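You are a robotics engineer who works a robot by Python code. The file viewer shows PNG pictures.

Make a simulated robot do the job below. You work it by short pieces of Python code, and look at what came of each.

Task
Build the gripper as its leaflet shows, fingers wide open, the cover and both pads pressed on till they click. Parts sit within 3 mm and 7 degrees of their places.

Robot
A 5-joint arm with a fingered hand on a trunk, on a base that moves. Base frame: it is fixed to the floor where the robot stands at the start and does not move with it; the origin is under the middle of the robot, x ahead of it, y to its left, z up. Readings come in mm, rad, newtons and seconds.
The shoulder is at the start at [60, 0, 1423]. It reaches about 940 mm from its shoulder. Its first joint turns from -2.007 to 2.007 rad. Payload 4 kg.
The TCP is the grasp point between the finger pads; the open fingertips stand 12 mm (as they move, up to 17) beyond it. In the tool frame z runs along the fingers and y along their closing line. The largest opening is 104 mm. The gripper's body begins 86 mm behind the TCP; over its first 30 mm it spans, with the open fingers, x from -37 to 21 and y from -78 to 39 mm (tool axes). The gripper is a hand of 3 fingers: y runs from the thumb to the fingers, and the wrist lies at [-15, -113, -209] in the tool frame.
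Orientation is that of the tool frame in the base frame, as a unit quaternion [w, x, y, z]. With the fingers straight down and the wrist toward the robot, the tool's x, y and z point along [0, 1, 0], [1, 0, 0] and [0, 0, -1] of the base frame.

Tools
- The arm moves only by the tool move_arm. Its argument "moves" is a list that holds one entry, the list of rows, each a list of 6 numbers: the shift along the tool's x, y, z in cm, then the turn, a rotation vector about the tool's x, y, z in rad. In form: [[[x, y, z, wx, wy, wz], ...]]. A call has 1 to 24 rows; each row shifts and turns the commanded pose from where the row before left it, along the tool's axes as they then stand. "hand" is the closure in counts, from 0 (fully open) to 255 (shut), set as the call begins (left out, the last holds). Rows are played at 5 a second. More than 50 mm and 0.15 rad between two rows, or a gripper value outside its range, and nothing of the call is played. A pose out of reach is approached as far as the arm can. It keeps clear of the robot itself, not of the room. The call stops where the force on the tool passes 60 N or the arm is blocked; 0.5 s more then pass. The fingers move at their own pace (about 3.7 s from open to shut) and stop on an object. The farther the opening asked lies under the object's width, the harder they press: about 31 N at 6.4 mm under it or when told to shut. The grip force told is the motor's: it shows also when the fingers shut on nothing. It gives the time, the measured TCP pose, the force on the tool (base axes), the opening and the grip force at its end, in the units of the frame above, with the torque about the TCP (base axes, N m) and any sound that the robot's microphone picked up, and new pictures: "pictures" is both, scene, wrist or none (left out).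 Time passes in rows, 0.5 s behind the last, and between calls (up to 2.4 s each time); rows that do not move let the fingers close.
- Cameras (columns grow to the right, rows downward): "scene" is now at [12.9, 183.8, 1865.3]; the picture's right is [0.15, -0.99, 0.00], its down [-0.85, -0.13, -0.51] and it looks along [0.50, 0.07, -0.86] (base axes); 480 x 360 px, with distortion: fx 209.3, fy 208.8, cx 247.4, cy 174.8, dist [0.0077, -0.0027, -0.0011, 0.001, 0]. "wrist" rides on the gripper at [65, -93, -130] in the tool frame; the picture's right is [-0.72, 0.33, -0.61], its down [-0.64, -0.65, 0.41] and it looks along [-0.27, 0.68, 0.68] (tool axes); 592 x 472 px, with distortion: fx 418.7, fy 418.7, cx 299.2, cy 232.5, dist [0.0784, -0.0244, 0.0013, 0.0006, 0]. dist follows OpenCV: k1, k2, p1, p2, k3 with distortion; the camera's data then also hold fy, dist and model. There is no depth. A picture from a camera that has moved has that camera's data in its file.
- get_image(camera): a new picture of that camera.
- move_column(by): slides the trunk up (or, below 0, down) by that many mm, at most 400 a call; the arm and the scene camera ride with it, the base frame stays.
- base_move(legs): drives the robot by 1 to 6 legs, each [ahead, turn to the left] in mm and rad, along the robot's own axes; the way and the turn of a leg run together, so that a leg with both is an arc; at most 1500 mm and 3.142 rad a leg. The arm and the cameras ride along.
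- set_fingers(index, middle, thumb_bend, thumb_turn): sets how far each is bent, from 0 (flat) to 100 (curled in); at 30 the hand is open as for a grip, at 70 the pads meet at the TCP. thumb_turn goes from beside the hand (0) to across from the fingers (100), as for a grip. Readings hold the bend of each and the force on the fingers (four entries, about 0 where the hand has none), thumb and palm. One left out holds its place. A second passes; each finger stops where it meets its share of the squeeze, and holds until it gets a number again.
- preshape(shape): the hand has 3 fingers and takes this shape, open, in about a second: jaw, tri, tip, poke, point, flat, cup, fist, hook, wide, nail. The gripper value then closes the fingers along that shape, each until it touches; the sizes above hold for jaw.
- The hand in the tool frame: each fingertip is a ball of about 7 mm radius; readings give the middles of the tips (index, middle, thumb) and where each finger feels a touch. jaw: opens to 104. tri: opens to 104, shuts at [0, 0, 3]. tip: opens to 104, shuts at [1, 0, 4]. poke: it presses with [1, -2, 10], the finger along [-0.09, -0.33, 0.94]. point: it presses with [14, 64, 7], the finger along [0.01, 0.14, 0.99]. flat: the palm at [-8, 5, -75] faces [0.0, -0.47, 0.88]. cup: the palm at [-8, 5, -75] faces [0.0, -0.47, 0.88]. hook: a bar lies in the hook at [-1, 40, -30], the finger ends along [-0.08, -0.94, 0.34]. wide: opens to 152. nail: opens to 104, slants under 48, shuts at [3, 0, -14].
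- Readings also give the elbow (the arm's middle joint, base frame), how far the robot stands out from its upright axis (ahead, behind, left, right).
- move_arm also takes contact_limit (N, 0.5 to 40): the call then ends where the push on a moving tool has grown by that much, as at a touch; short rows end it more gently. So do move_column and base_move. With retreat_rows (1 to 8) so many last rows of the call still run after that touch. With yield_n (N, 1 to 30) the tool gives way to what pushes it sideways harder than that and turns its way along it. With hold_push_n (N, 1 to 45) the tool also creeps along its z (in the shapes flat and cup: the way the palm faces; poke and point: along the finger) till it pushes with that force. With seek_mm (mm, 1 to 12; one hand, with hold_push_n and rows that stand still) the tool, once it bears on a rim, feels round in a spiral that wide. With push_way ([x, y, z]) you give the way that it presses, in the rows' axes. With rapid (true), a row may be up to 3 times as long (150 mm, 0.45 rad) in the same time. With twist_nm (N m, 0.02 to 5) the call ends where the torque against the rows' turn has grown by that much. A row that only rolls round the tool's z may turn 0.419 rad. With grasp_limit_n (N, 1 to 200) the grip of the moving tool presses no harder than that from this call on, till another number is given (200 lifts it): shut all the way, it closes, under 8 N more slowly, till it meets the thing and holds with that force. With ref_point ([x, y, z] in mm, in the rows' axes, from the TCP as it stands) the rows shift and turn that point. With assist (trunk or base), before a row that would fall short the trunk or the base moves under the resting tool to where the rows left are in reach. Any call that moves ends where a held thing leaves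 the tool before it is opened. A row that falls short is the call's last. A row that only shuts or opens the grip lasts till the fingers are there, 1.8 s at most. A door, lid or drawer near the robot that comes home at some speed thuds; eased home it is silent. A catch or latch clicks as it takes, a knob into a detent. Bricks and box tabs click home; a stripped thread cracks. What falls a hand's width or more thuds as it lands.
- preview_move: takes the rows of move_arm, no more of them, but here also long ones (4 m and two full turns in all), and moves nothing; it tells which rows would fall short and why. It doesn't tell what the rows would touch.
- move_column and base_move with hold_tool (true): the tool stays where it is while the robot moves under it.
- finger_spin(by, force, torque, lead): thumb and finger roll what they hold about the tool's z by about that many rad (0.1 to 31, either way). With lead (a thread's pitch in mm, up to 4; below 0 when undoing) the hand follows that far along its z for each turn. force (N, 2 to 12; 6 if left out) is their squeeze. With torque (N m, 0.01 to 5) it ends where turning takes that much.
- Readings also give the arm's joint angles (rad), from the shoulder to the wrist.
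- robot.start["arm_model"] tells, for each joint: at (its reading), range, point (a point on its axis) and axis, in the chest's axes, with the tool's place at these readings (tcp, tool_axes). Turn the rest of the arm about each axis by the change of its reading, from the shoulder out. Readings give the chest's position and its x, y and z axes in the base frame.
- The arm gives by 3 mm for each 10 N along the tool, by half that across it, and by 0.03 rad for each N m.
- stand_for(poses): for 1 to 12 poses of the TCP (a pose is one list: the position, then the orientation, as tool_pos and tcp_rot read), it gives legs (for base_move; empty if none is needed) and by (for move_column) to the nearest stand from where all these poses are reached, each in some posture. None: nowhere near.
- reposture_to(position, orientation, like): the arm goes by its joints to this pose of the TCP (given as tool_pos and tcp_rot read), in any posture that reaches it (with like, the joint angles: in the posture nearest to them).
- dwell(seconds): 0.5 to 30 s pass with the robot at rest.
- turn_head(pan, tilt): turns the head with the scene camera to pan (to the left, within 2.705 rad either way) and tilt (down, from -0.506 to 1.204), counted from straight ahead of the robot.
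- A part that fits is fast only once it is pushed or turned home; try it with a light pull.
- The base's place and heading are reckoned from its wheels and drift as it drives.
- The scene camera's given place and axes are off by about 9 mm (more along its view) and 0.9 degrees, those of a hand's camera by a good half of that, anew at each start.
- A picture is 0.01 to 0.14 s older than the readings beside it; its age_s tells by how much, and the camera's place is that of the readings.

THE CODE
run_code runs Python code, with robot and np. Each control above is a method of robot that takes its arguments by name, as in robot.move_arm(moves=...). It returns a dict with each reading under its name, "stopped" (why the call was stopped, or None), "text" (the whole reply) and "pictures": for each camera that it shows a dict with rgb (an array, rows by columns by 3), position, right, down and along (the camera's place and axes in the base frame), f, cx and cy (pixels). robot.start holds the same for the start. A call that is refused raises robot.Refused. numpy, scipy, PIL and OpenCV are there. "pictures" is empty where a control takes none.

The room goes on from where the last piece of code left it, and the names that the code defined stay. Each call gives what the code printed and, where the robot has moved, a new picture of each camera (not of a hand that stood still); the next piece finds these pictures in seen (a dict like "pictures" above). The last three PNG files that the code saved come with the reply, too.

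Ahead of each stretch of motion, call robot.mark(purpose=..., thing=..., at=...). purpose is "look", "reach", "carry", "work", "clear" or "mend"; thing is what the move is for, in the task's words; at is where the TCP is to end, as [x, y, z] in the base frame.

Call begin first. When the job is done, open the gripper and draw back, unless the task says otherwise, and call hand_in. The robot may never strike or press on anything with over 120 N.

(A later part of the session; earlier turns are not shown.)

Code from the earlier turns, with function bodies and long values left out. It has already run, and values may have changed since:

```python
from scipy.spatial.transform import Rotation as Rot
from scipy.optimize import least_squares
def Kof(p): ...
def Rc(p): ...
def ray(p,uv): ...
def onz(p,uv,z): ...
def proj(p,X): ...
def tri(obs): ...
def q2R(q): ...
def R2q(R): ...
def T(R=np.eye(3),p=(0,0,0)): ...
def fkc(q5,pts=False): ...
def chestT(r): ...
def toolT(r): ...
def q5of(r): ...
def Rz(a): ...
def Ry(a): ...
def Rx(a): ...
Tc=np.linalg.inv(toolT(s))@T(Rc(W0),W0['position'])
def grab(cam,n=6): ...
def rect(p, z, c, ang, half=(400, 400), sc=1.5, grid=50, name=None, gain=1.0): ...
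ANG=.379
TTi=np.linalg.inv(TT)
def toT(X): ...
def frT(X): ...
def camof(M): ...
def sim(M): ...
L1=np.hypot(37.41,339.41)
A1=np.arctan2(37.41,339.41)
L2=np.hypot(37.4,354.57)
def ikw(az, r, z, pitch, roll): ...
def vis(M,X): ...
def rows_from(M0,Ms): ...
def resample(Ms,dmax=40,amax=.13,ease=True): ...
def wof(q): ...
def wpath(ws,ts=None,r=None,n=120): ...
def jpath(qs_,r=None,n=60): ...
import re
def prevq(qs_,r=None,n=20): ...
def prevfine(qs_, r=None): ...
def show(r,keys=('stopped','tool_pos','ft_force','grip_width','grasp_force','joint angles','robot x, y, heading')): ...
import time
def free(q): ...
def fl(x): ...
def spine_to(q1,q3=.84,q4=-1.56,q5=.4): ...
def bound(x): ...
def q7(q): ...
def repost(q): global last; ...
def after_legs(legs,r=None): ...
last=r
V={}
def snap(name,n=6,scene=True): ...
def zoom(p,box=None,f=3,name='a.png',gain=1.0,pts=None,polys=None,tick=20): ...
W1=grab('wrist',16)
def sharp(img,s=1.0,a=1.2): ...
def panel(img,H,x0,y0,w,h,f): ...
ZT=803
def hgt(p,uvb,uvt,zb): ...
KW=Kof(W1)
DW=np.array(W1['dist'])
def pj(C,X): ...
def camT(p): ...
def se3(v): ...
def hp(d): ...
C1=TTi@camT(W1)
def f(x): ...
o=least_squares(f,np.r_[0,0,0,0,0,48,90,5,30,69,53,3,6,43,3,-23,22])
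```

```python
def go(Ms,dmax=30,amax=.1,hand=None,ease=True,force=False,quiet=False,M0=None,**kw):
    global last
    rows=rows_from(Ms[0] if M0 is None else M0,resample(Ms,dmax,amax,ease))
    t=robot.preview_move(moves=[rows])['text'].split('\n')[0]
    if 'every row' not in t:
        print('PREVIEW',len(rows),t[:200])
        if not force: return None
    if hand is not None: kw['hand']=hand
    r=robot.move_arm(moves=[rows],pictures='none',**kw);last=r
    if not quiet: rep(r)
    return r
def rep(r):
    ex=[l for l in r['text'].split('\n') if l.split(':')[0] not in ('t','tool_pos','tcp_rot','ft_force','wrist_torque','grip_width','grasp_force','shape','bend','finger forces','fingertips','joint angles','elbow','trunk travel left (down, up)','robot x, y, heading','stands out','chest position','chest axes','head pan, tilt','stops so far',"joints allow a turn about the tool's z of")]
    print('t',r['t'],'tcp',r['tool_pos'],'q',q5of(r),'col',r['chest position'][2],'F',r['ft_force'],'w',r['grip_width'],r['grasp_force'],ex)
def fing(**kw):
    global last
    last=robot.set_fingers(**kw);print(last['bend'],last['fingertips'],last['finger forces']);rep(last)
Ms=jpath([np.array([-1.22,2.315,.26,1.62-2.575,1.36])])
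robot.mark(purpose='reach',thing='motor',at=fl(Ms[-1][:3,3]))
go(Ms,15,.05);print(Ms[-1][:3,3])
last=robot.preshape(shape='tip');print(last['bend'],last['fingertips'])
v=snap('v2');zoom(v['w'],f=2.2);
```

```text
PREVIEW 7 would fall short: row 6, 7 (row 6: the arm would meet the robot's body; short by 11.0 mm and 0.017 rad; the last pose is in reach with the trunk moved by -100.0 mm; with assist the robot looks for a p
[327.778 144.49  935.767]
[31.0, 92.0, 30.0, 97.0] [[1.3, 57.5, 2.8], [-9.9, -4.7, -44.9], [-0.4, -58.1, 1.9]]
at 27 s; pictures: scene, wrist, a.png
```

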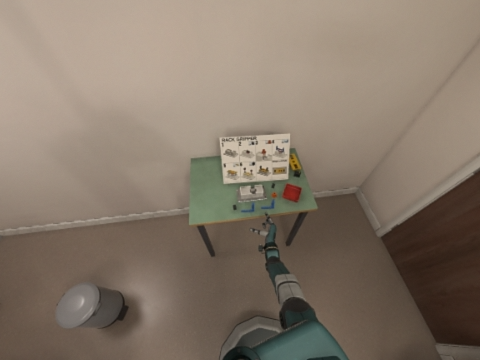

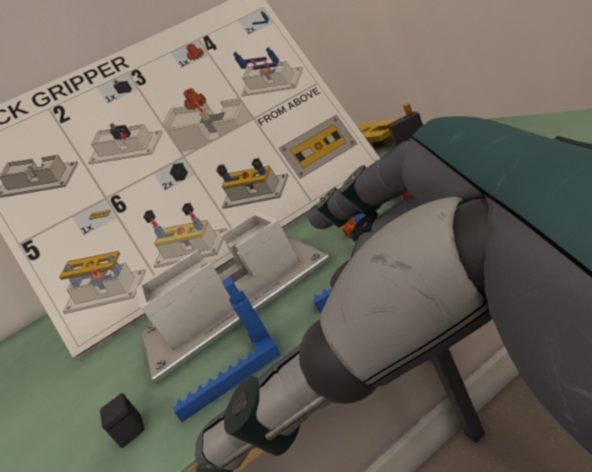

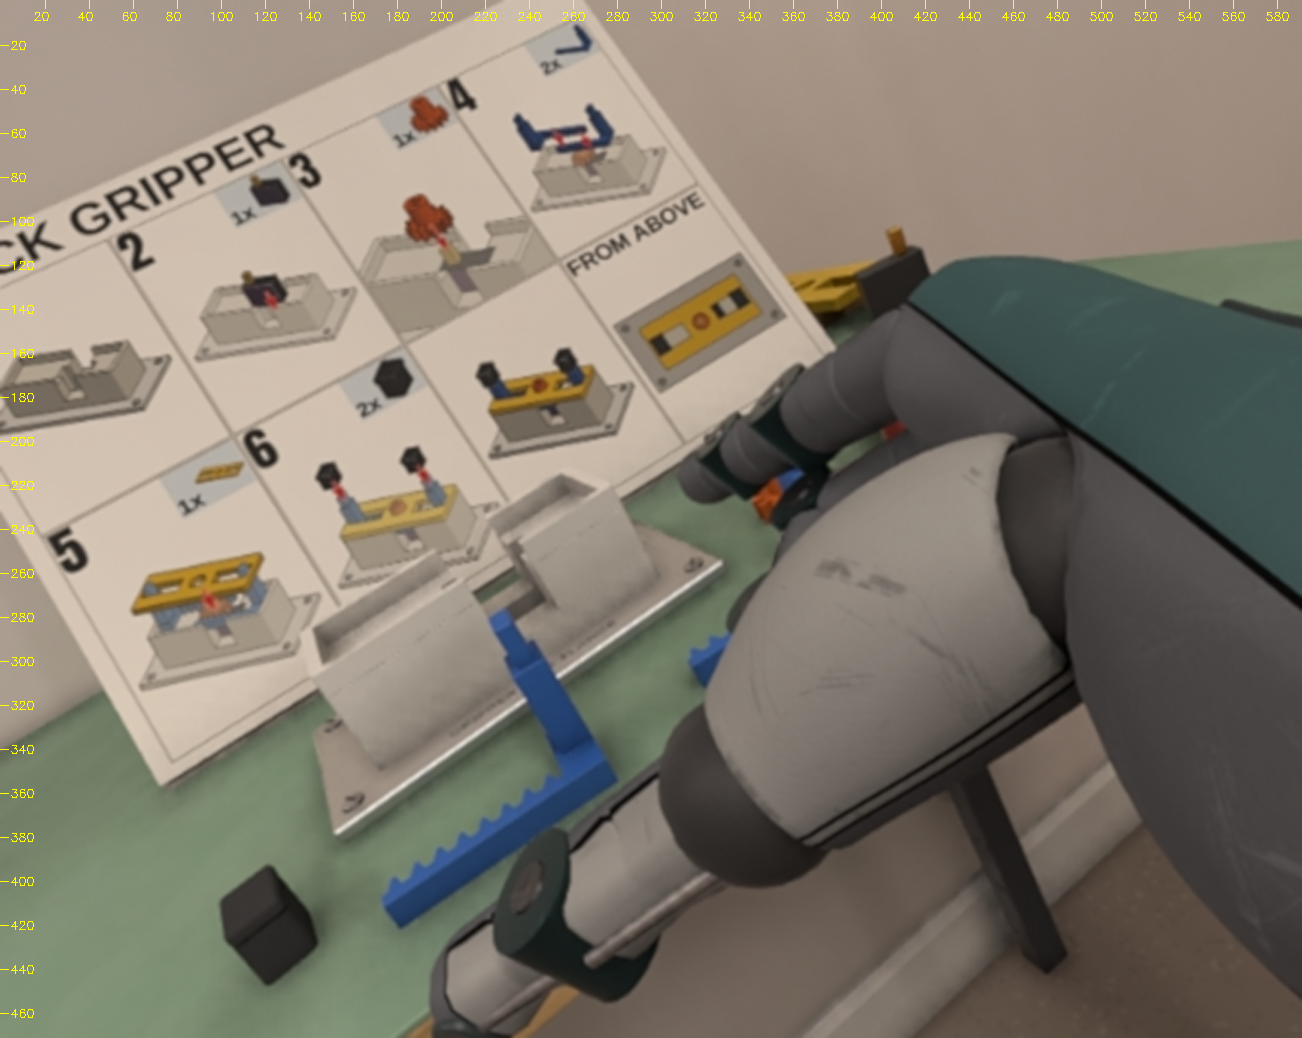

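```python
import ast
def cmdpose(n=10):
    M=toolT(last);F=np.array(last['fingertips']);A=[];B=[];rg=np.random.default_rng(1)
    for i in range(n):
        d=rg.normal(size=3) if i%2==0 else -d+rg.normal(size=3)*.5
        d=d/np.linalg.norm(d)*300
        t=robot.preview_move(moves=[[fl(np.r_[d/10,0,0,0])]])['text']
        B+=ast.literal_eval(t[t.index('[['):t.index(']]')+2]);A+=list(F+d)
    A=np.array(A);B=np.array(B);R=Rot.align_vectors(B-B.mean(0),A-A.mean(0))[0].as_matrix()
    return T(R,B.mean(0)-R@A.mean(0))
def dlog(A,B):
    return np.r_[B[:3,3]-A[:3,3],Rot.from_matrix(B[:3,:3]@A[:3,:3].T).as_rotvec()*1000]
t0=time.time();Mc=cmdpose();print(time.time()-t0)
Mf=chestT(last)@fkc(q5of(last))
print('cmd-meas',dlog(toolT(last),Mc),'cmd-fk',dlog(Mf,Mc),'cam',dlog(toolT(last),camT(V['v2']['w'])@np.linalg.inv(Tc)))
def fkw(w):
    az,r,z,pi_,ro=w
    M=fkc([-az,np.pi/2,0,pi_-np.pi/2,ro],True);W=M[1][3];M=M[0]
    M[:3,3]+=np.array([60+r*np.cos(az),-.2+r*np.sin(az),z+.1])-W;return M
w0=wof(q5of(last));print(w0,np.hypot(w0[1],w0[2]),L1+L2,dlog(fkc(q5of(last)),fkw(w0)))
for d in (697.3,698,698.7,699.5):
    ths=np.linspace(2.49,2.39,21)
    Ms=[chestT(last)@fkw([1.22,d*np.sin(t),d*np.cos(t),1.7,1.3]) for t in ths]
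    t=robot.preview_move(moves=[rows_from(Mc,Ms)])['text'].split('\n')[0];m=re.search(r'\(row (\d+): (.*)',t)
    print(d,(ths[int(m.group(1))-1],1476+d*np.cos(ths[int(m.group(1))-1])-ZT,m.group(2)[:70]) if m else t)
```

```text
5.456640005111694
cmd-meas [-0.325  0.427 -0.178 -0.47   1.576  0.563] cmd-fk [ 0.667  0.36   0.3    0.068 -1.539  0.295] cam [ 0.495  0.318 -0.529 -3.119  3.265 -0.178]
[   1.3    421.463 -555.693    1.722    1.25 ] 697.4425731701316 698.002471462766 [ 0.044 -0.064 -0.046  0.    -0.     0.   ]
697.3 (np.float64(2.475), np.float64(124.96890091709565), "the arm would meet the robot's body; short by 4.0 mm and 0.0 rad; the ")
698 (np.float64(2.4450000000000003), np.float64(137.6110944649697), "the arm would meet the robot's body; short by 6.0 mm and 0.0 rad; the ")
698.7 (np.float64(2.49), np.float64(117.45039871545589), "the arm would meet the robot's body; short by 27.0 mm and 0.052 rad; t")
699.5 (np.float64(2.49), np.float64(116.81430356585281), "the arm would meet the robot's body; short by 45.0 mm and 0.087 rad; t")
at 27 s; pictures: scene, wrist
```

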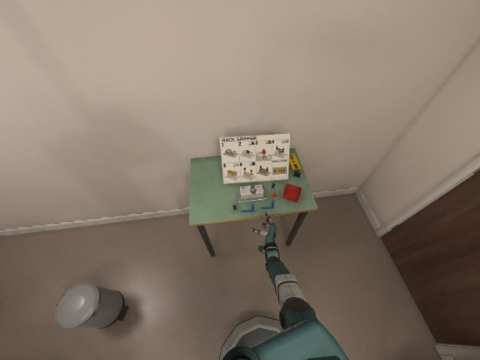

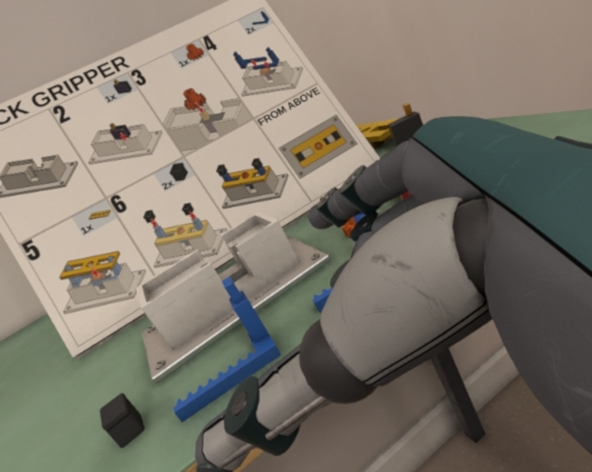

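```python
def arcM(az,d,th,pi_,ro,r=None): return chestT(r or last)@fkw([az,d*np.sin(th),d*np.cos(th),pi_,ro])
def pv(Ms,M0):
    t=robot.preview_move(moves=[rows_from(M0,Ms)])['text'].split('\n')[0];m=re.search(r'row ([\d, ]+) \(row (\d+): (.*)',t)
    return (m.group(1),m.group(3)[:75]) if m else 'ok'
for dm in (698,698.3,698.6,699,699.5,700,701):
  for n in (1,2):
    Ms=[arcM(1.28,697,2.52,1.68,1.28),arcM(1.26,697.3,2.56,1.62,1.3)]+[arcM(1.25,dm,2.56,1.62,1.3)]*n+[arcM(1.25,696,t,1.65,1.3) for t in np.linspace(2.55,2.35,9)]
    print(dm,n,pv(Ms,Mc))
```

```text
698 1 ('2, 3, 7, 8, 9, 10, 11, 12', "the arm would meet the robot's body; short by 25.0 mm and 0.07 rad; the las")
698 2 ('2, 3, 6, 7, 8, 9, 10, 11, 12, 13', "the arm would meet the robot's body; short by 25.0 mm and 0.07 rad; the las")
698.3 1 ('2, 3, 5, 6, 7, 8, 9, 10, 11, 12', "the arm would meet the robot's body; short by 25.0 mm and 0.07 rad; the las")
698.3 2 ('2, 3, 6, 7, 8, 9, 10, 11, 12, 13', "the arm would meet the robot's body; short by 25.0 mm and 0.07 rad; the las")
698.6 1 ('2, 3, 4, 8, 10, 11, 12', "the arm would meet the robot's body; short by 25.0 mm and 0.07 rad; the las")
698.6 2 ('2, 3, 9, 10, 11, 12, 13', "the arm would meet the robot's body; short by 25.0 mm and 0.07 rad; the las")
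699 1 ('2, 3, 7, 10, 11, 12', "the arm would meet the robot's body; short by 25.0 mm and 0.07 rad; the las")
699 2 ('2, 3, 8, 9, 12, 13', "the arm would meet the robot's body; short by 25.0 mm and 0.07 rad; the las")
699.5 1 ('2, 3, 5, 6, 7, 8, 9, 10, 11, 12', "the arm would meet the robot's body; short by 25.0 mm and 0.07 rad; the las")
699.5 2 ('2, 3, 6, 7, 8, 9, 10, 11, 12, 13', "the arm would meet the robot's body; short by 25.0 mm and 0.07 rad; the las")
700 1 ('2, 3, 8, 9, 10, 11, 12', "the arm would meet the robot's body; short by 25.0 mm and 0.07 rad; the las")
700 2 ('2, 3, 9, 11, 12', "the arm would meet the robot's body; short by 25.0 mm and 0.07 rad; the las")
701 1 ('2, 3, 8, 9, 10, 11, 12', "the arm would meet the robot's body; short by 25.0 mm and 0.07 rad; the las")
701 2 ('2, 3, 8, 10, 11, 12, 13', "the arm would meet the robot's body; short by 25.0 mm and 0.07 rad; the las")
at 27 s; pictures: scene, wrist
```

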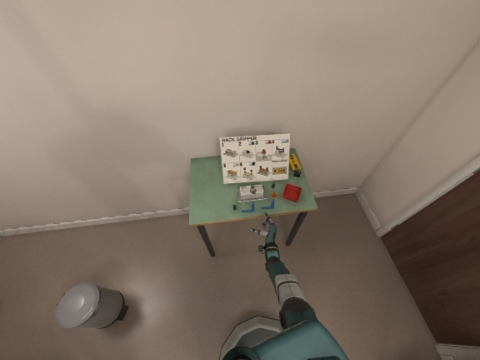

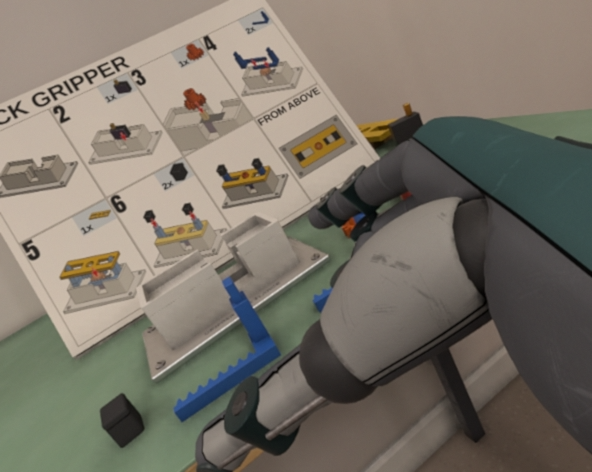

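```python
def col(by,cl=15,**kw):
    global last
    if cl: kw['contact_limit']=cl
    last=robot.move_column(by=float(by),**kw);rep(last);return last
robot.mark(purpose='look',thing='housing',at=fl(np.array(last['tool_pos'])+[0,0,-30]))
rep(last);col(-30)
v=snap('v3');print(v['w']['position']-V['v2']['w']['position'])
r=robot.get_image(camera='wrist');print(r.keys())
```

```text
t 27.1 tcp [283.0, 186.0, 889.0] q [-1.3    2.342  0.295 -0.915  1.25 ] col 1476.5 F [-0.9, -0.8, -0.4] w 103.3 0.1 []
t 30.0 tcp [283.1, 187.9, 859.7] q [-1.3    2.342  0.293 -0.915  1.25 ] col 1446.7 F [-0.3, 0.5, -0.3] w 104.0 0.1 []
[ -0.3   0.7 -31.3]
dict_keys(['stopped', 'text', 'taken', 'pictures'])
at 30 s; pictures: scene, wrist
```

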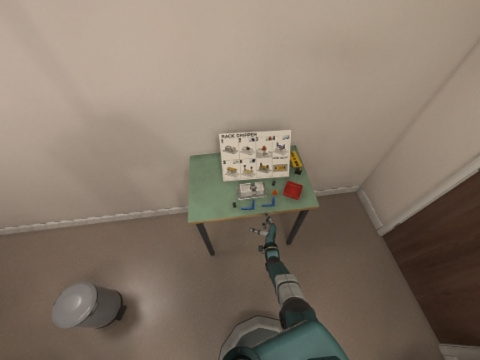

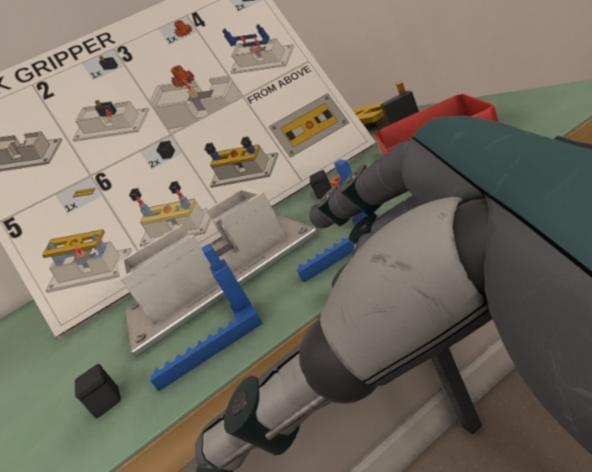

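```python
Mc=cmdpose();Mf=chestT(last)@fkc(q5of(last));print(dlog(Mf,Mc))
def rng_(s):
    if s=='ok':return s
    return s[0].replace(' ',''),s[1][8:60]
for th in (2.51,2.53,2.55,2.58):
  for d in (695,696,697,697.5,698,698.5,699.5):
    Ms=[arcM(1.3-.05*f,697.4+(d-697.4)*f,2.493+(th-2.493)*f,1.72,1.25) for f in np.linspace(0,1,21)[1:]]
    print(th,d,rng_(pv(Ms,Mf)))
```

```text
[-0.093  0.74  -1.377 -0.662 -0.209 -0.195]
2.51 695 ok
2.51 696 ok
2.51 697 ok
2.51 697.5 ok
2.51 698 ok
2.51 698.5 ok
2.51 699.5 ok
2.53 695 ok
2.53 696 ok
2.53 697 ok
2.53 697.5 ok
2.53 698 ok
2.53 698.5 ok
2.53 699.5 ok
2.55 695 ok
2.55 696 ('1', "would meet the robot's body; short by 3.0 mm and 0.0")
2.55 697 ('1', "would meet the robot's body; short by 3.0 mm and 0.0")
2.55 697.5 ('1', "would meet the robot's body; short by 3.0 mm and 0.0")
2.55 698 ('1', "would meet the robot's body; short by 3.0 mm and 0.0")
2.55 698.5 ('1', "would meet the robot's body; short by 3.0 mm and 0.0")
2.55 699.5 ('1', "would meet the robot's body; short by 3.0 mm and 0.0")
2.58 695 ('1,3,13,19,20', "would meet the robot's body; short by 4.0 mm and 0.0")
2.58 696 ('1,3,6,8,9,20', "would meet the robot's body; short by 4.0 mm and 0.0")
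2.58 697 ('1,2,3,6,8,9,15,18,20', "would meet the robot's body; short by 4.0 mm and 0.0")
2.58 697.5 ('1,2,3,6,8,9,12,15,19', "would meet the robot's body; short by 4.0 mm and 0.0")
2.58 698 ('1,2,3,5,6,7,8,9,15,19', "would meet the robot's body; short by 4.0 mm and 0.0")
2.58 698.5 ('1,2,3,4,5,6,7,8,9,15,19', "would meet the robot's body; short by 4.0 mm and 0.0")
2.58 699.5 ('1,2,3,4,5,6,7,8,9,12,14,20', "would meet the robot's body; short by 4.0 mm and 0.0")
at 30 s; pictures: scene, wrist
```

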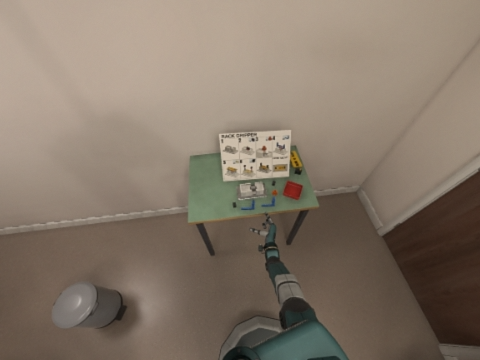

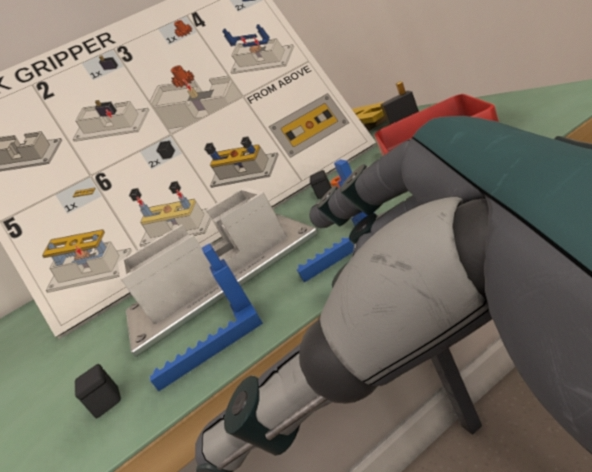

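```python
for d in (688,691,693,694,695,696,697,698,699,700):
    Ms=[arcM(1.27,(d+697.4)/2,2.58,1.72,1.25),arcM(1.25,d,2.65,1.72,1.25),arcM(1.25,d,2.65,1.72,1.25)]+[arcM(1.25,d,t,1.72,1.25) for t in 2.65-.012*np.arange(1,22)]
    print(d,'expect fail from row',3+int((2.65-(2.29+A1+np.arccos(min(d/698,1))*1.02))/.012)+1,rng_(pv(Ms,Mf)))
```

```text
688 expect fail from row 10 ('1,2,3,4,5,6,7,8,9,10,11,12,13,14,15,16,17,18,19,20,21,22,23,24', "would meet the robot's body; short by 48.0 mm and 0.")
691 expect fail from row 12 ('1,2,3,4,5,6,7,8,11,12,13,14,15,16,17,18,19,20,21,22,23,24', "would meet the robot's body; short by 20.0 mm and 0.")
693 expect fail from row 14 ('1,2,3,4,5,6,7,8,9,13,14,15,16,17,18,19,20,21,22,23,24', "would meet the robot's body; short by 32.0 mm and 0.")
694 expect fail from row 15 ('1,2,3,4,5,6,7,8,9,10,11,14,15,16,17,18,19,20,21,22,23,24', "would meet the robot's body; short by 32.0 mm and 0.")
695 expect fail from row 16 ('1,2,3,4,5,6,7,8,9,10,11,15,16,17,18,19,20,21,22,23,24', "would meet the robot's body; short by 42.0 mm and 0.")
696 expect fail from row 18 ('1,2,3,4,5,6,7,8,9,10,11,12,13,16,17,18,19,20,21,22,23,24', "would meet the robot's body; short by 49.0 mm and 0.")
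697 expect fail from row 20 ('1,2,3,4,5,6,7,8,9,10,11,12,13,14,19,20,21,22,23,24', "would meet the robot's body; short by 53.0 mm and 0.")
698 expect fail from row 24 ('1,2,3,4,5,6,7,8,9,10,11,12,13,14,15,16,17,19,24', "would meet the robot's body; short by 53.0 mm and 0.")
699 expect fail from row 24 ('1,2,3,4,5,6,7,8,9,10,11,12,13,14,15,16,17,18,19,20,24', "would meet the robot's body; short by 53.0 mm and 0.")
700 expect fail from row 24 ('1,2,3,4,5,6,7,8,9,10,11,12,13,14,15,16,17,18,19,20,22,23,24', "would meet the robot's body; short by 64.0 mm and 0.")
at 30 s; pictures: scene, wrist
```

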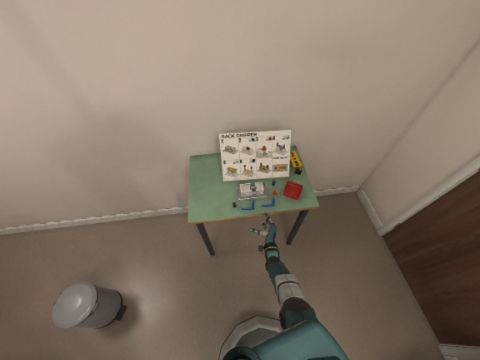

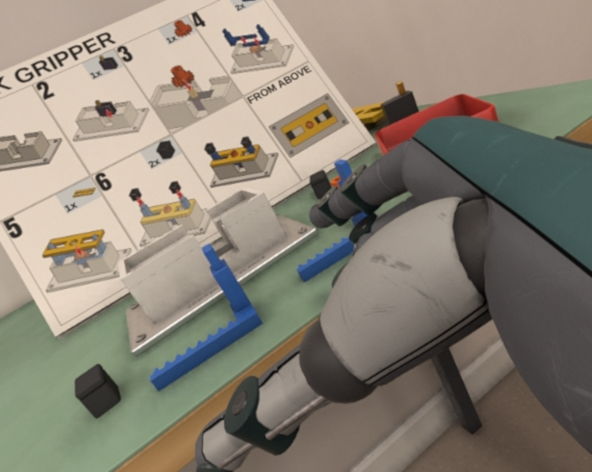

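```python
qc=q5of(last)
for d in ([-.2,0,0,0,0],[.1,0,0,0,0],[0,.2,0,-.2,0],[0,0,.4,-.4,0],[0,0,0,.4,0],[0,0,0,-.4,0],[0,0,0,0,.4]):
  for n in (2,8,20):
    Ms=[chestT(last)@fkc(qc+np.array(d)*f) for f in np.linspace(0,1,n+1)[1:]]
    print(d,n,rng_(pv(Ms,Mf)))
for q3 in (.1,.2,.4):
  Ms=[chestT(last)@fkc(qc+np.array([0,0,q3,-q3,0])*f) for f in np.linspace(0,1,6)[1:]]+[chestT(last)@fkc(qc+np.array([0,.2*f,q3,-q3-.2*f,0])) for f in np.linspace(0,1,11)[1:]]
  print(q3,rng_(pv(Ms,Mf)))
```

```text
[-0.2, 0, 0, 0, 0] 2 ('1,2', "would meet the robot's body; short by 37.0 mm and 0.")
[-0.2, 0, 0, 0, 0] 8 ('1,3,8', "would meet the robot's body; short by 8.0 mm and 0.0")
[-0.2, 0, 0, 0, 0] 20 ('1,3,9,13,16,19', "would meet the robot's body; short by 6.0 mm and 0.0")
[0.1, 0, 0, 0, 0] 2 ok
[0.1, 0, 0, 0, 0] 8 ('2,3', "would meet the robot's body; short by 8.0 mm and 0.0")
[0.1, 0, 0, 0, 0] 20 ('1,3,9', "would meet the robot's body; short by 3.0 mm and 0.0")
[0, 0.2, 0, -0.2, 0] 2 ('1,2', "would meet the robot's body; short by 58.0 mm and 0.")
[0, 0.2, 0, -0.2, 0] 8 ('1,2,3,4,5,6,7,8', "would meet the robot's body; short by 17.0 mm and 0.")
[0, 0.2, 0, -0.2, 0] 20 ('1,2,3,6,9,11,12,14,15,17,18,19,20', "would meet the robot's body; short by 7.0 mm and 0.0")
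[0, 0, 0.4, -0.4, 0] 2 ('1,2', "would meet the robot's body; short by 62.0 mm and 0.")
[0, 0, 0.4, -0.4, 0] 8 ('2,3,8', "would meet the robot's body; short by 3.0 mm and 0.0")
[0, 0, 0.4, -0.4, 0] 20 ('2', "would meet the robot's body; short by 7.0 mm and 0.0")
[0, 0, 0, 0.4, 0] 2 ('1,2', "would meet the robot's body; short by 40.0 mm and 0.")
[0, 0, 0, 0.4, 0] 8 ('3', "would meet the robot's body; short by 12.0 mm and 0.")
[0, 0, 0, 0.4, 0] 20 ('1,3,8,9', "would meet the robot's body; short by 5.0 mm and 0.0")
[0, 0, 0, -0.4, 0] 2 ('1,2', "would meet the robot's body; short by 28.0 mm and 0.")
[0, 0, 0, -0.4, 0] 8 ('3', "would meet the robot's body; short by 12.0 mm and 0.")
[0, 0, 0, -0.4, 0] 20 ('2,3,18,19', "would meet the robot's body; short by 5.0 mm and 0.0")
[0, 0, 0, 0, 0.4] 2 ('1,2', "would meet the robot's body; short by 6.0 mm and 0.1")
[0, 0, 0, 0, 0.4] 8 ('1', "would meet the robot's body; short by 2.0 mm and 0.0")
[0, 0, 0, 0, 0.4] 20 ok
0.1 ('2,6,7,8,9,11,12,14,15', "would meet the robot's body; short by 7.0 mm and 0.0")
0.2 ('3,7,8,9,10,11,12,14,15', "would meet the robot's body; short by 14.0 mm and 0.")
0.4 ('3,6,7,8,9,10,11,12,13,14,15', "would meet the robot's body; short by 9.0 mm and 0.0")
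at 30 s; pictures: scene, wrist
```

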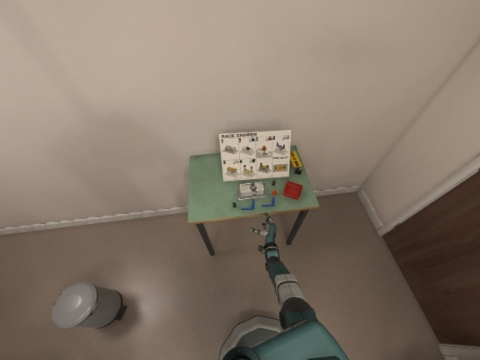

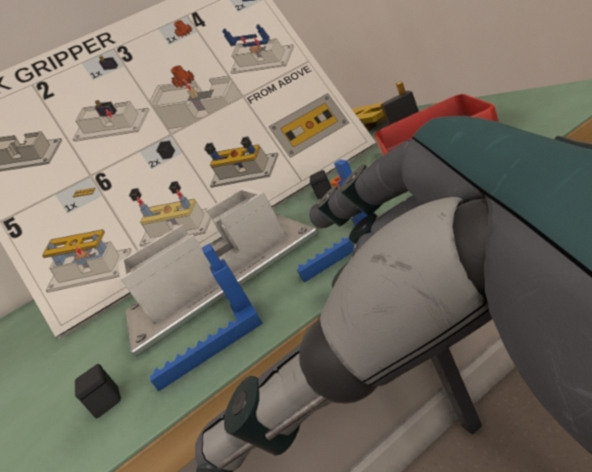

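```python
def scan(q1,q2a,q2b,q3=.9,n=16):
    qc=q5of(last);a=qc.copy();a[1]=q2a;a[2]=q3;a[3]=qc[3]-(q3-qc[2]);a[0]=q1
    Q=[qc+(a-qc)*f for f in (.25,.5,.75,1,1,1)]
    q2s=np.linspace(q2a,q2b,n+1)[1:]
    for x in q2s: b=a.copy();b[1]=x;Q.append(b)
    res=pv([chestT(last)@fkc(q) for q in Q],chestT(last)@fkc(qc))
    bad=[] if res=='ok' else [int(x) for x in res[0].split(',')]
    print('%.2f'%q1,'%.3f->%.3f'%(q2a,q2b),''.join('#' if i+1 in bad else '.' for i in range(6)),''.join('#' if i+7 in bad else '.' for i in range(n)))
for q1 in (-1.3,-1.22,-1.15,-1.5):
    scan(q1,2.33,2.41);scan(q1,2.33,2.65);scan(q1,2.33,2.25);scan(q1,2.33,2.01)
```

```text
-1.30 2.330->2.410 ...... ..##############
-1.30 2.330->2.650 ...... ################
-1.30 2.330->2.250 ...... ..##############
-1.30 2.330->2.010 ...... ################
-1.22 2.330->2.410 ...... ..##############
-1.22 2.330->2.650 ...... ################
-1.22 2.330->2.250 ...... ....############
-1.22 2.330->2.010 ...... .###############
-1.15 2.330->2.410 ...### ..##############
-1.15 2.330->2.650 ...### ################
-1.15 2.330->2.250 ...### ################
-1.15 2.330->2.010 ...### ################
-1.50 2.330->2.410 ###### ################
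-1.50 2.330->2.650 ###### ################
-1.50 2.330->2.250 ###### ################
-1.50 2.330->2.010 ###### ################
at 30 s; pictures: scene, wrist
```

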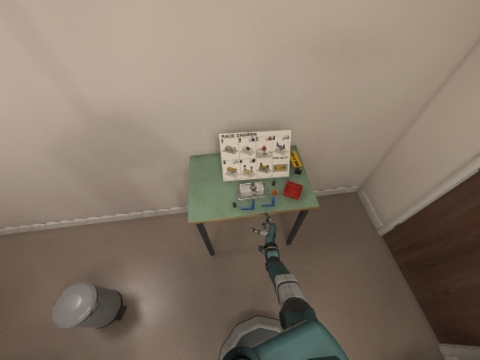

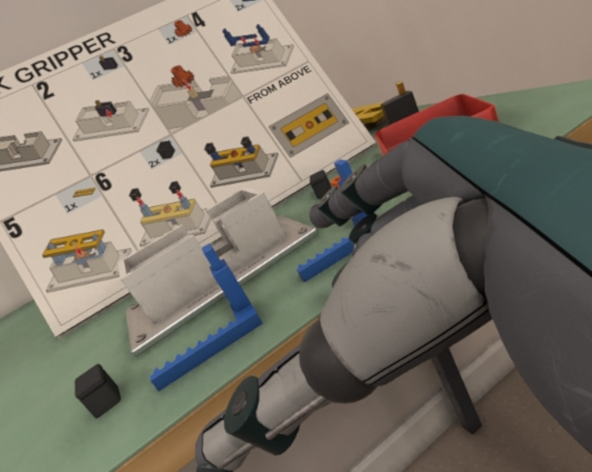

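```python
def plan_rows(Q,d0=0.,d1=None):
    # Q: joint postures of the rows; d0,d1: outward bias of the wrist (mm) on first and last row
    d1=d0 if d1 is None else d1;Ms=[]
    for q,dd in zip(Q,np.linspace(d0,d1,len(Q)) if len(Q)>1 else [d1]):
        M,P=fkc(q,True);u=P[3]-P[1];M[:3,3]+=dd*u/np.linalg.norm(u);Ms.append(M)
    return rows_from(fkc(q5of(last)),Ms)
def pvr(rows):
    t=robot.preview_move(moves=[rows])['text'].split('\n')[0];m=re.search(r'row ([\d, ]+) \(row (\d+): (.*)',t)
    return [int(x) for x in m.group(1).split(',')] if m else []
def jrows(qt,step=8.,astep=.04,n=None):
    qc=q5of(last);qt=np.array(qt,float);A,B=fkc(qc),fkc(qt);e=dlog(A,B)
    n=n or int(np.clip(np.ceil(max(np.linalg.norm(e[:3])/step,np.linalg.norm(e[3:])/1000/astep)),1,24))
    Q=[qc+(qt-qc)*f for f in np.linspace(0,1,n+1)[1:]]
    for q,f in zip(Q,np.linspace(0,1,n+1)[1:]):   # get to mid-window at once, at no cost to the tool's path
        k=qt[1]-q[1];q[1]+=k;q[2]-=k*1.958;q[3]+=k*.958
    return Q
qt=np.array([-1.25,2.331,.29,1.62-2.621,1.36]);Q=jrows(qt)
for dd in (-1,-.6,-.4,-.2,0,.2,.4,.6,1): print(dd,pvr(plan_rows(Q,dd)))
```

```text
-1 [1]
-0.6 []
-0.4 []
-0.2 []
0 [3]
0.2 [3]
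0.4 [1, 3]
0.6 [1, 3]
1 [1, 3]
at 30 s; pictures: scene, wrist
```

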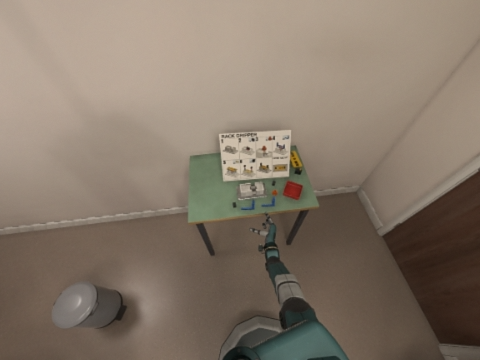

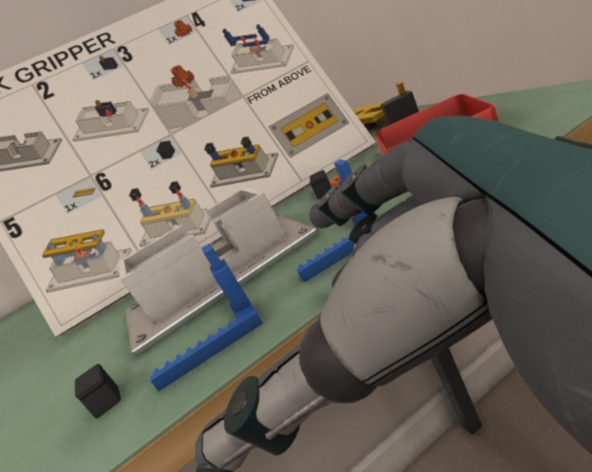

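```python
robot.mark(purpose='reach',thing='motor',at=fl((chestT(last)@fkc(qt))[:3,3]))
last=robot.move_arm(moves=[plan_rows(Q,-.2)],pictures='none');rep(last);print(qt,len(Q))
v=snap('v4')
for q1 in (-1.25,):
    scan(q1,2.325,2.405);scan(q1,2.33,2.25)
```

```text
t 30.7 tcp [283.0, 188.0, 859.9] q [-1.3    2.342  0.291 -0.913  1.25 ] col 1446.7 F [-0.2, -0.8, 0.2] w 104.0 0.1 ["stopped in row 2: the arm was blocked (arm near the robot's body); the commanded pose is now the measured one"]
[-1.25   2.331  0.29  -1.001  1.36 ] 7
-1.25 2.325->2.405 ###### ################
-1.25 2.330->2.250 ###### ################
at 31 s; pictures: scene, wrist
```

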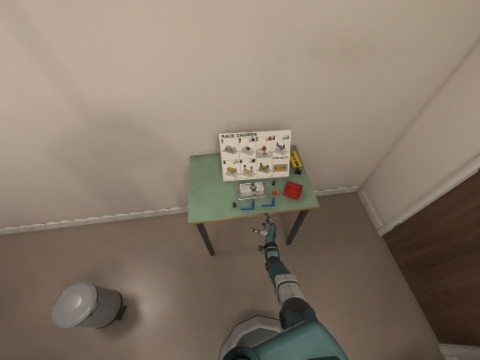

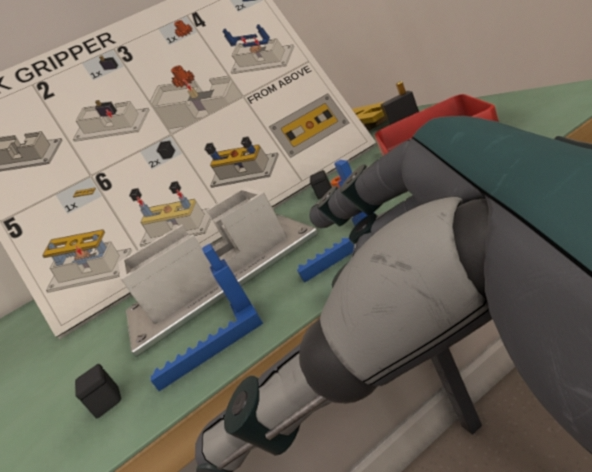

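```python
qc=q5of(last)
for dq2 in (-.04,-.03,-.02,-.015,-.01,-.005,0,.005,.01,.02,.04):
    out=[]
    for dq1 in (-.03,0,.03,.08):
        Q=[qc+np.array([dq1*f,dq2*min(1,4*f),.5*f-dq2*min(1,4*f)*1.96,-.5*f,0]) for f in np.linspace(0,1,13)[1:]]
        bad=pvr(plan_rows(Q));out.append(''.join('#' if i+1 in bad else '.' for i in range(12)))
    print('%6.3f'%dq2,out)
```

```text
-0.040 ['.###########', '.###########', '.###########', '.###########']
-0.030 ['.###########', '.###########', '.###########', '.###########']
-0.020 ['...#########', '...#########', '............', '............']
-0.015 ['............', '............', '............', '............']
-0.010 ['............', '............', '............', '............']
-0.005 ['............', '............', '............', '............']
 0.000 ['..#........#', '..#.........', '..#.........', '..#.........']
 0.005 ['..#.########', '..#....#####', '..#...######', '..#.......##']
 0.010 ['..#..#######', '..#....#####', '#.#.########', '..#.........']
 0.020 ['#.#.########', '#.#.########', '#.#.........', '#.#.........']
 0.040 ['#.#..#######', '#.#..#######', '#.#..#######', '#.#...######']
at 31 s; pictures: scene, wrist
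```

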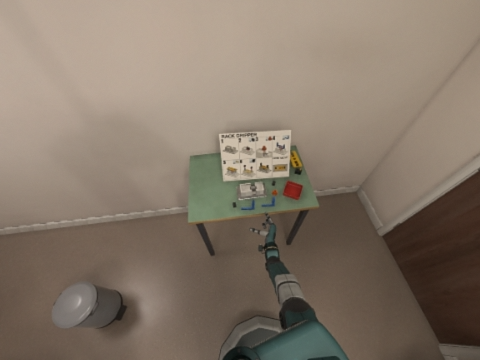

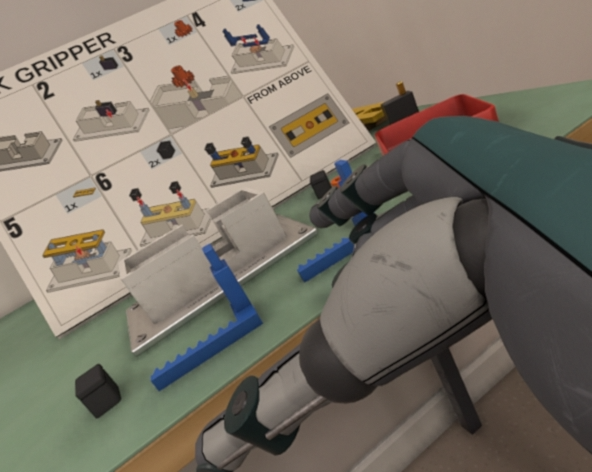

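```python
qc=q5of(last);qt=np.array([-1.25,2.338,.295,1.62-2.633,1.36])
w=np.r_[.25,.5,np.ones(9),.5];Q=[qc+(qt-qc)*f for f in np.cumsum(w)/w.sum()]
rows=plan_rows(Q);bad=pvr(rows);print(bad)
last=robot.move_arm(moves=[rows],pictures='none');rep(last)
```

```text
[3]
t 32.1 tcp [285.6, 181.1, 864.3] q [-1.292  2.337  0.302 -0.932  1.271] col 1446.7 F [0.2, -0.1, -0.6] w 104.0 0.0 ["stopped in row 5: the arm was blocked (arm near the robot's body); the commanded pose is now the measured one"]
at 32 s; pictures: scene, wrist
```

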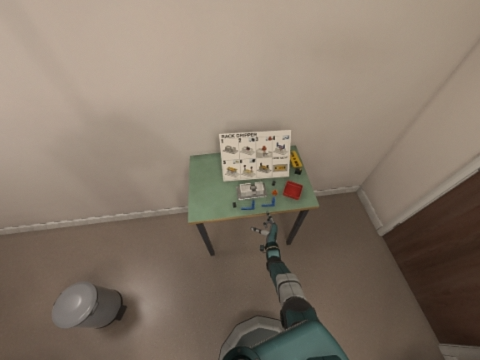

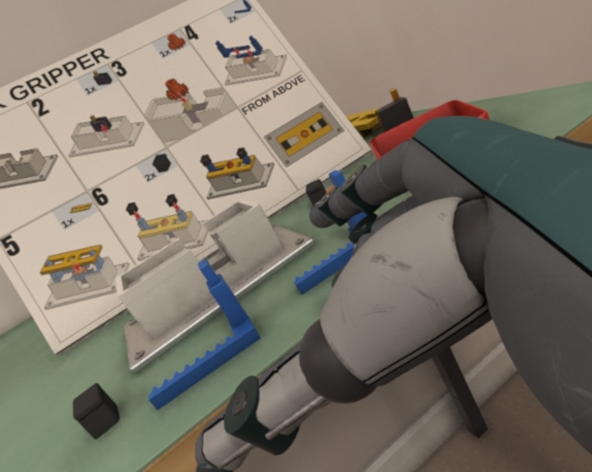

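```python
def try_repost(q):
    global last
    M=chestT(last)@fkc(q)
    try:
        last=robot.reposture_to(position=fl(M[:3,3]),orientation=fl(R2q(M[:3,:3])),like=q7(q));rep(last);print('  want',q);return True
    except robot.Refused as e: return False
for q2 in np.arange(2.38,2.32,-.005):
    q=np.array([-1.25,q2,.32,1.58-q2-.32,1.36])
    ok=try_repost(q);print(round(q2,3),ok)
    if ok: break
```

```text
2.38 False
2.375 False
2.37 False
2.365 False
2.36 False
2.355 False
2.35 False
t 32.7 tcp [285.8, 181.1, 864.1] q [-1.292  2.337  0.302 -0.932  1.271] col 1446.7 F [0.3, 0.9, 0.6] w 104.0 0.0 ["stopped: the arm was blocked (arm near the robot's body); the commanded pose is now the measured one"]
  want [-1.25   2.345  0.32  -1.085  1.36 ]
2.345 True
at 33 s; pictures: scene, wrist
```

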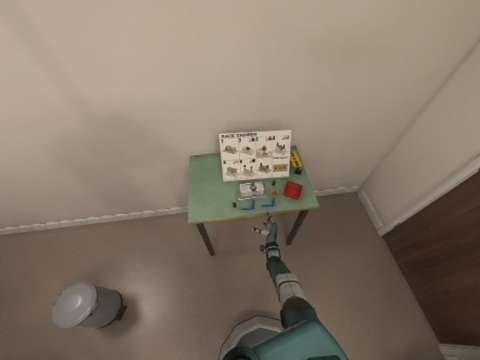

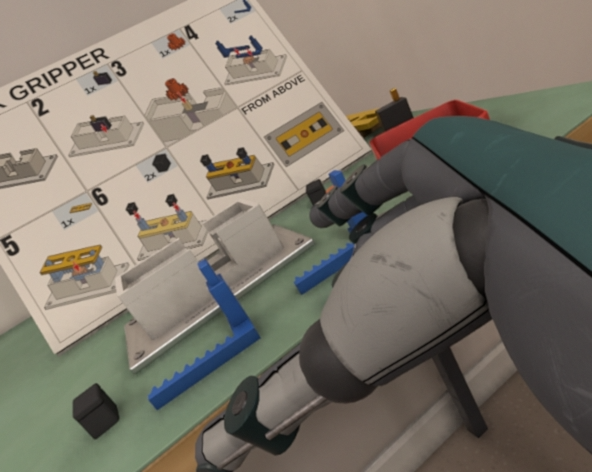

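```python
def scan2(q1,q2a,q2b,q3=.9,n=16):
    qc=q5of(last);Q=[]
    for f in (.06,.15,.3,.5,.75,1,1,1):
        k=(q2a-qc[1])*min(1,5*f);Q.append(qc+np.array([(q1-qc[0])*f,k,(q3-qc[2])*f-k*1.96,-(q3-qc[2])*f+k*.96,0]))
    for x in np.linspace(q2a,q2b,n+1)[1:]: b=Q[7].copy();b[1]=x;Q.append(b)
    bad=pvr(plan_rows(Q))
    print('%.2f'%q1,'%.3f->%.3f'%(q2a,q2b),''.join('#' if i+1 in bad else '.' for i in range(8)),''.join('#' if i+9 in bad else '.' for i in range(n)))
for q1 in (-1.38,-1.34,-1.3,-1.25,-1.21,-1.18):
    scan2(q1,2.33,2.362);scan2(q1,2.33,2.298)
```

```text
-1.38 2.330->2.362 ...##### ################
-1.38 2.330->2.298 ...##### ################
-1.34 2.330->2.362 ....#### ################
-1.34 2.330->2.298 ....#### ################
-1.30 2.330->2.362 ........ ......##########
-1.30 2.330->2.298 ........ .....###########
-1.25 2.330->2.362 ........ ......##########
-1.25 2.330->2.298 ........ ........########
-1.21 2.330->2.362 ........ ......##########
-1.21 2.330->2.298 ........ ............####
-1.18 2.330->2.362 ........ ......##########
-1.18 2.330->2.298 ........ ..........######
at 33 s; pictures: scene, wrist
```

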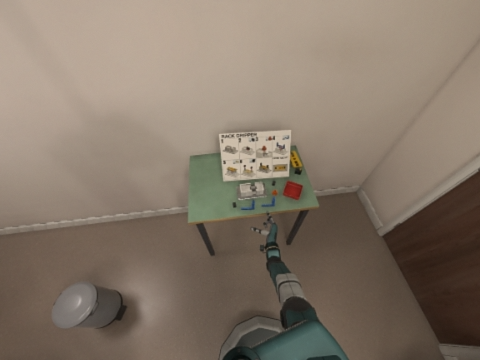

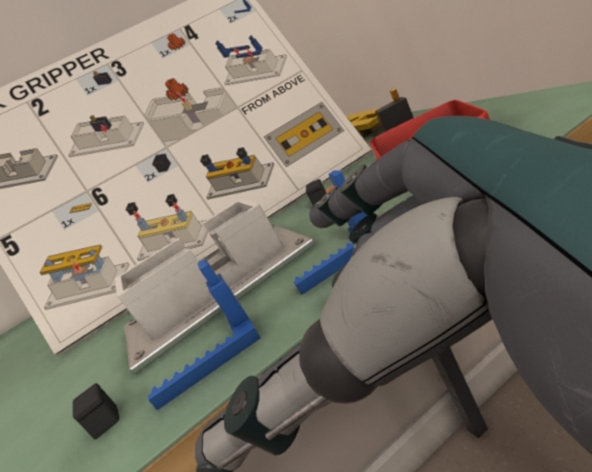

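```python
q=np.array([-1.24,2.332,.31,1.58-2.642,1.36]);print(try_repost(q))
q2n=q5of(last)[1]
for q1 in (-1.25,-1.21):
    scan2(q1,q2n-.004,q2n+.028);scan2(q1,q2n-.004,q2n-.036)
```

```text
t 33.4 tcp [285.7, 181.3, 864.2] q [-1.292  2.337  0.3   -0.93   1.271] col 1446.7 F [-0.7, -0.9, -0.5] w 104.0 0.1 ["stopped: the arm was blocked (arm near the robot's body); the commanded pose is now the measured one"]
  want [-1.24   2.332  0.31  -1.062  1.36 ]
True
-1.25 2.333->2.365 ........ ..##############
-1.25 2.333->2.301 ........ ............####
-1.21 2.333->2.365 ........ ..##############
-1.21 2.333->2.301 ........ ..............##
at 33 s; pictures: scene, wrist
```

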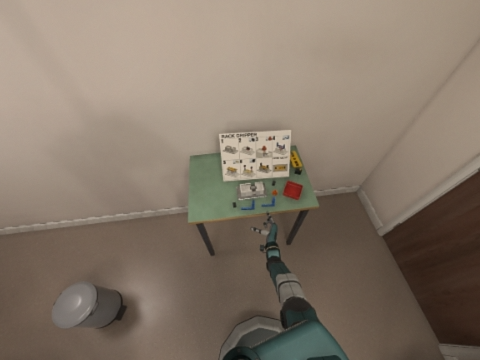

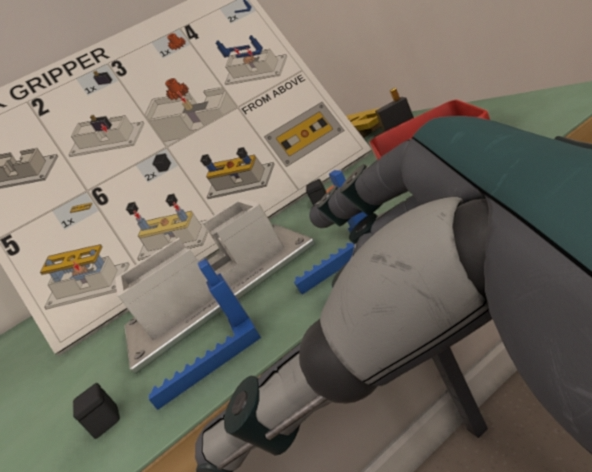

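```python
for q2 in (2.328,2.324,2.320):
    qb=q5of(last);q=np.array([-1.24,q2,.325,1.58-q2-.325,1.36]);ok=try_repost(q);print(q2,ok)
    if not ok or abs(q5of(last)-qb).max()>.02: break
q2n=q5of(last)[1]
for q1 in (-1.25,-1.21):
    scan2(q1,q2n-.004,q2n+.028);scan2(q1,q2n-.004,q2n-.036)
```

```text
t 34.3 tcp [298.2, 150.0, 895.1] q [-1.241  2.316  0.347 -1.08   1.361] col 1447.1 F [-0.5, 0.9, -0.3] w 104.0 0.0 []
  want [-1.24   2.328  0.325 -1.073  1.36 ]
2.328 True
-1.25 2.312->2.344 ######.. ................
-1.25 2.312->2.280 ######.. ................
-1.21 2.312->2.344 ######.. ................
-1.21 2.312->2.280 ######.. ................
at 34 s; pictures: scene, wrist
```

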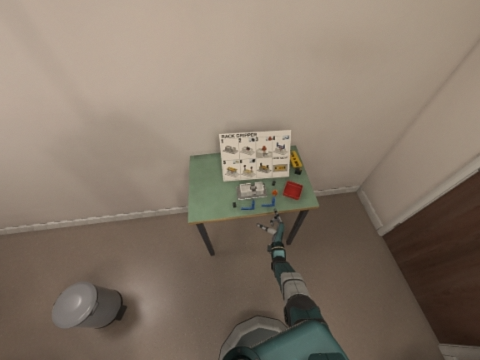

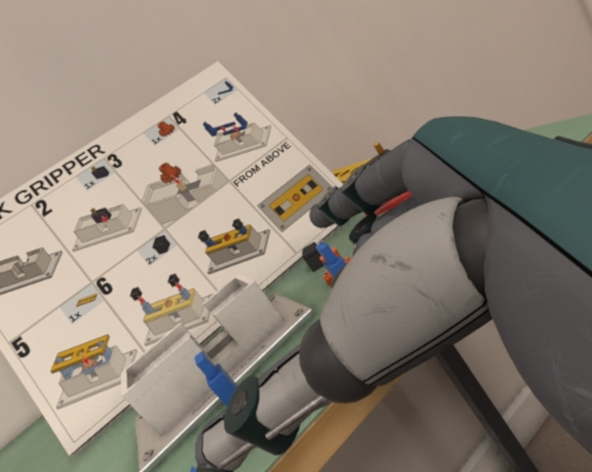

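```python
v=snap('v5')
qc=q5of(last)
for d in ([-.1,0,0,0,0],[.05,0,0,0,0],[0,.1,0,-.1,0],[0,0,.4,-.4,0],[0,.01,.4,-.4,0],[0,.02,.4,-.4,0],[0,0,0,.3,0],[0,0,0,-.3,0],[0,0,0,0,.3]):
  for n in (4,16):
    Q=[qc+np.array(d)*f for f in np.linspace(0,1,n+1)[1:]]
    print(d,n,robot.preview_move(moves=[plan_rows(Q)])['text'].split('\n')[0][:170])
print(dlog(chestT(last)@fkc(qc),cmdpose()))
```

```text
[-0.1, 0, 0, 0, 0] 4 would fall short: row 1, 2, 4 (row 1: the arm would meet the robot's body; short by 14.0 mm and 0.017 rad; the last pose is in reach with the trunk moved by -100.0 mm; wi
[-0.1, 0, 0, 0, 0] 16 would fall short: row 2, 5, 6, 7, 8, 10, 11, 12, 13, 14, 16 (row 2: the arm would meet the robot's body; short by 4.0 mm and 0.0 rad; the last pose is in reach with the t
[0.05, 0, 0, 0, 0] 4 every row is in reach
[0.05, 0, 0, 0, 0] 16 every row is in reach
[0, 0.1, 0, -0.1, 0] 4 would fall short: row 1, 2, 3, 4 (row 1: the arm would meet the robot's body; short by 8.0 mm and 0.0 rad; the last pose is in reach with the trunk moved by -150.0 mm; wi
[0, 0.1, 0, -0.1, 0] 16 would fall short: row 3, 5, 7, 8, 9, 11, 12, 13, 14, 15 (row 3: the arm would meet the robot's body; short by 4.0 mm and 0.0 rad; the last pose is in reach with the trunk
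[0, 0, 0.4, -0.4, 0] 4 would fall short: row 1, 2, 3, 4 (row 1: the arm would meet the robot's body; short by 35.0 mm and 0.0 rad; another posture of the arm reaches the last pose; with assist 
[0, 0, 0.4, -0.4, 0] 16 would fall short: row 4, 5, 6, 7, 8, 9, 10, 11, 12, 13, 14, 15, 16 (row 4: the arm would meet the robot's body; short by 3.0 mm and 0.0 rad; another posture of the arm re
[0, 0.01, 0.4, -0.4, 0] 4 would fall short: row 1, 2, 3, 4 (row 1: the arm would meet the robot's body; short by 36.0 mm and 0.0 rad; another posture of the arm reaches the last pose; with assist 
[0, 0.01, 0.4, -0.4, 0] 16 every row is in reach
[0, 0.02, 0.4, -0.4, 0] 4 would fall short: row 1, 2, 3, 4 (row 1: the arm would meet the robot's body; short by 38.0 mm and 0.0 rad; the last pose is in reach with the trunk moved by -200.0 mm; w
[0, 0.02, 0.4, -0.4, 0] 16 would fall short: row 9 (row 9: the arm would meet the robot's body; short by 10.0 mm and 0.0 rad; the last pose is in reach with the trunk moved by -200.0 mm; with assis
[0, 0, 0, 0.3, 0] 4 would fall short: row 1, 2 (row 1: the arm would meet the robot's body; short by 16.0 mm and 0.07 rad; another posture of the arm reaches the last pose; with assist the r
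[0, 0, 0, 0.3, 0] 16 would fall short: row 2, 5, 6, 7, 11, 12, 13, 14, 16 (row 2: the arm would meet the robot's body; short by 4.0 mm and 0.017 rad; the last pose is in reach with the trunk 
[0, 0, 0, -0.3, 0] 4 would fall short: row 1, 2 (row 1: the arm would meet the robot's body; short by 16.0 mm and 0.07 rad; another posture of the arm reaches the last pose; with assist the r
[0, 0, 0, -0.3, 0] 16 would fall short: row 2 (row 2: the arm would meet the robot's body; short by 4.0 mm and 0.017 rad; another posture of the arm reaches the last pose; with assist the robo
[0, 0, 0, 0, 0.3] 4 every row is in reach
[0, 0, 0, 0, 0.3] 16 every row is in reach
[ 0.307 -0.267 -0.68  -0.039 -3.12  -1.502]
at 34 s; pictures: scene, wrist
```

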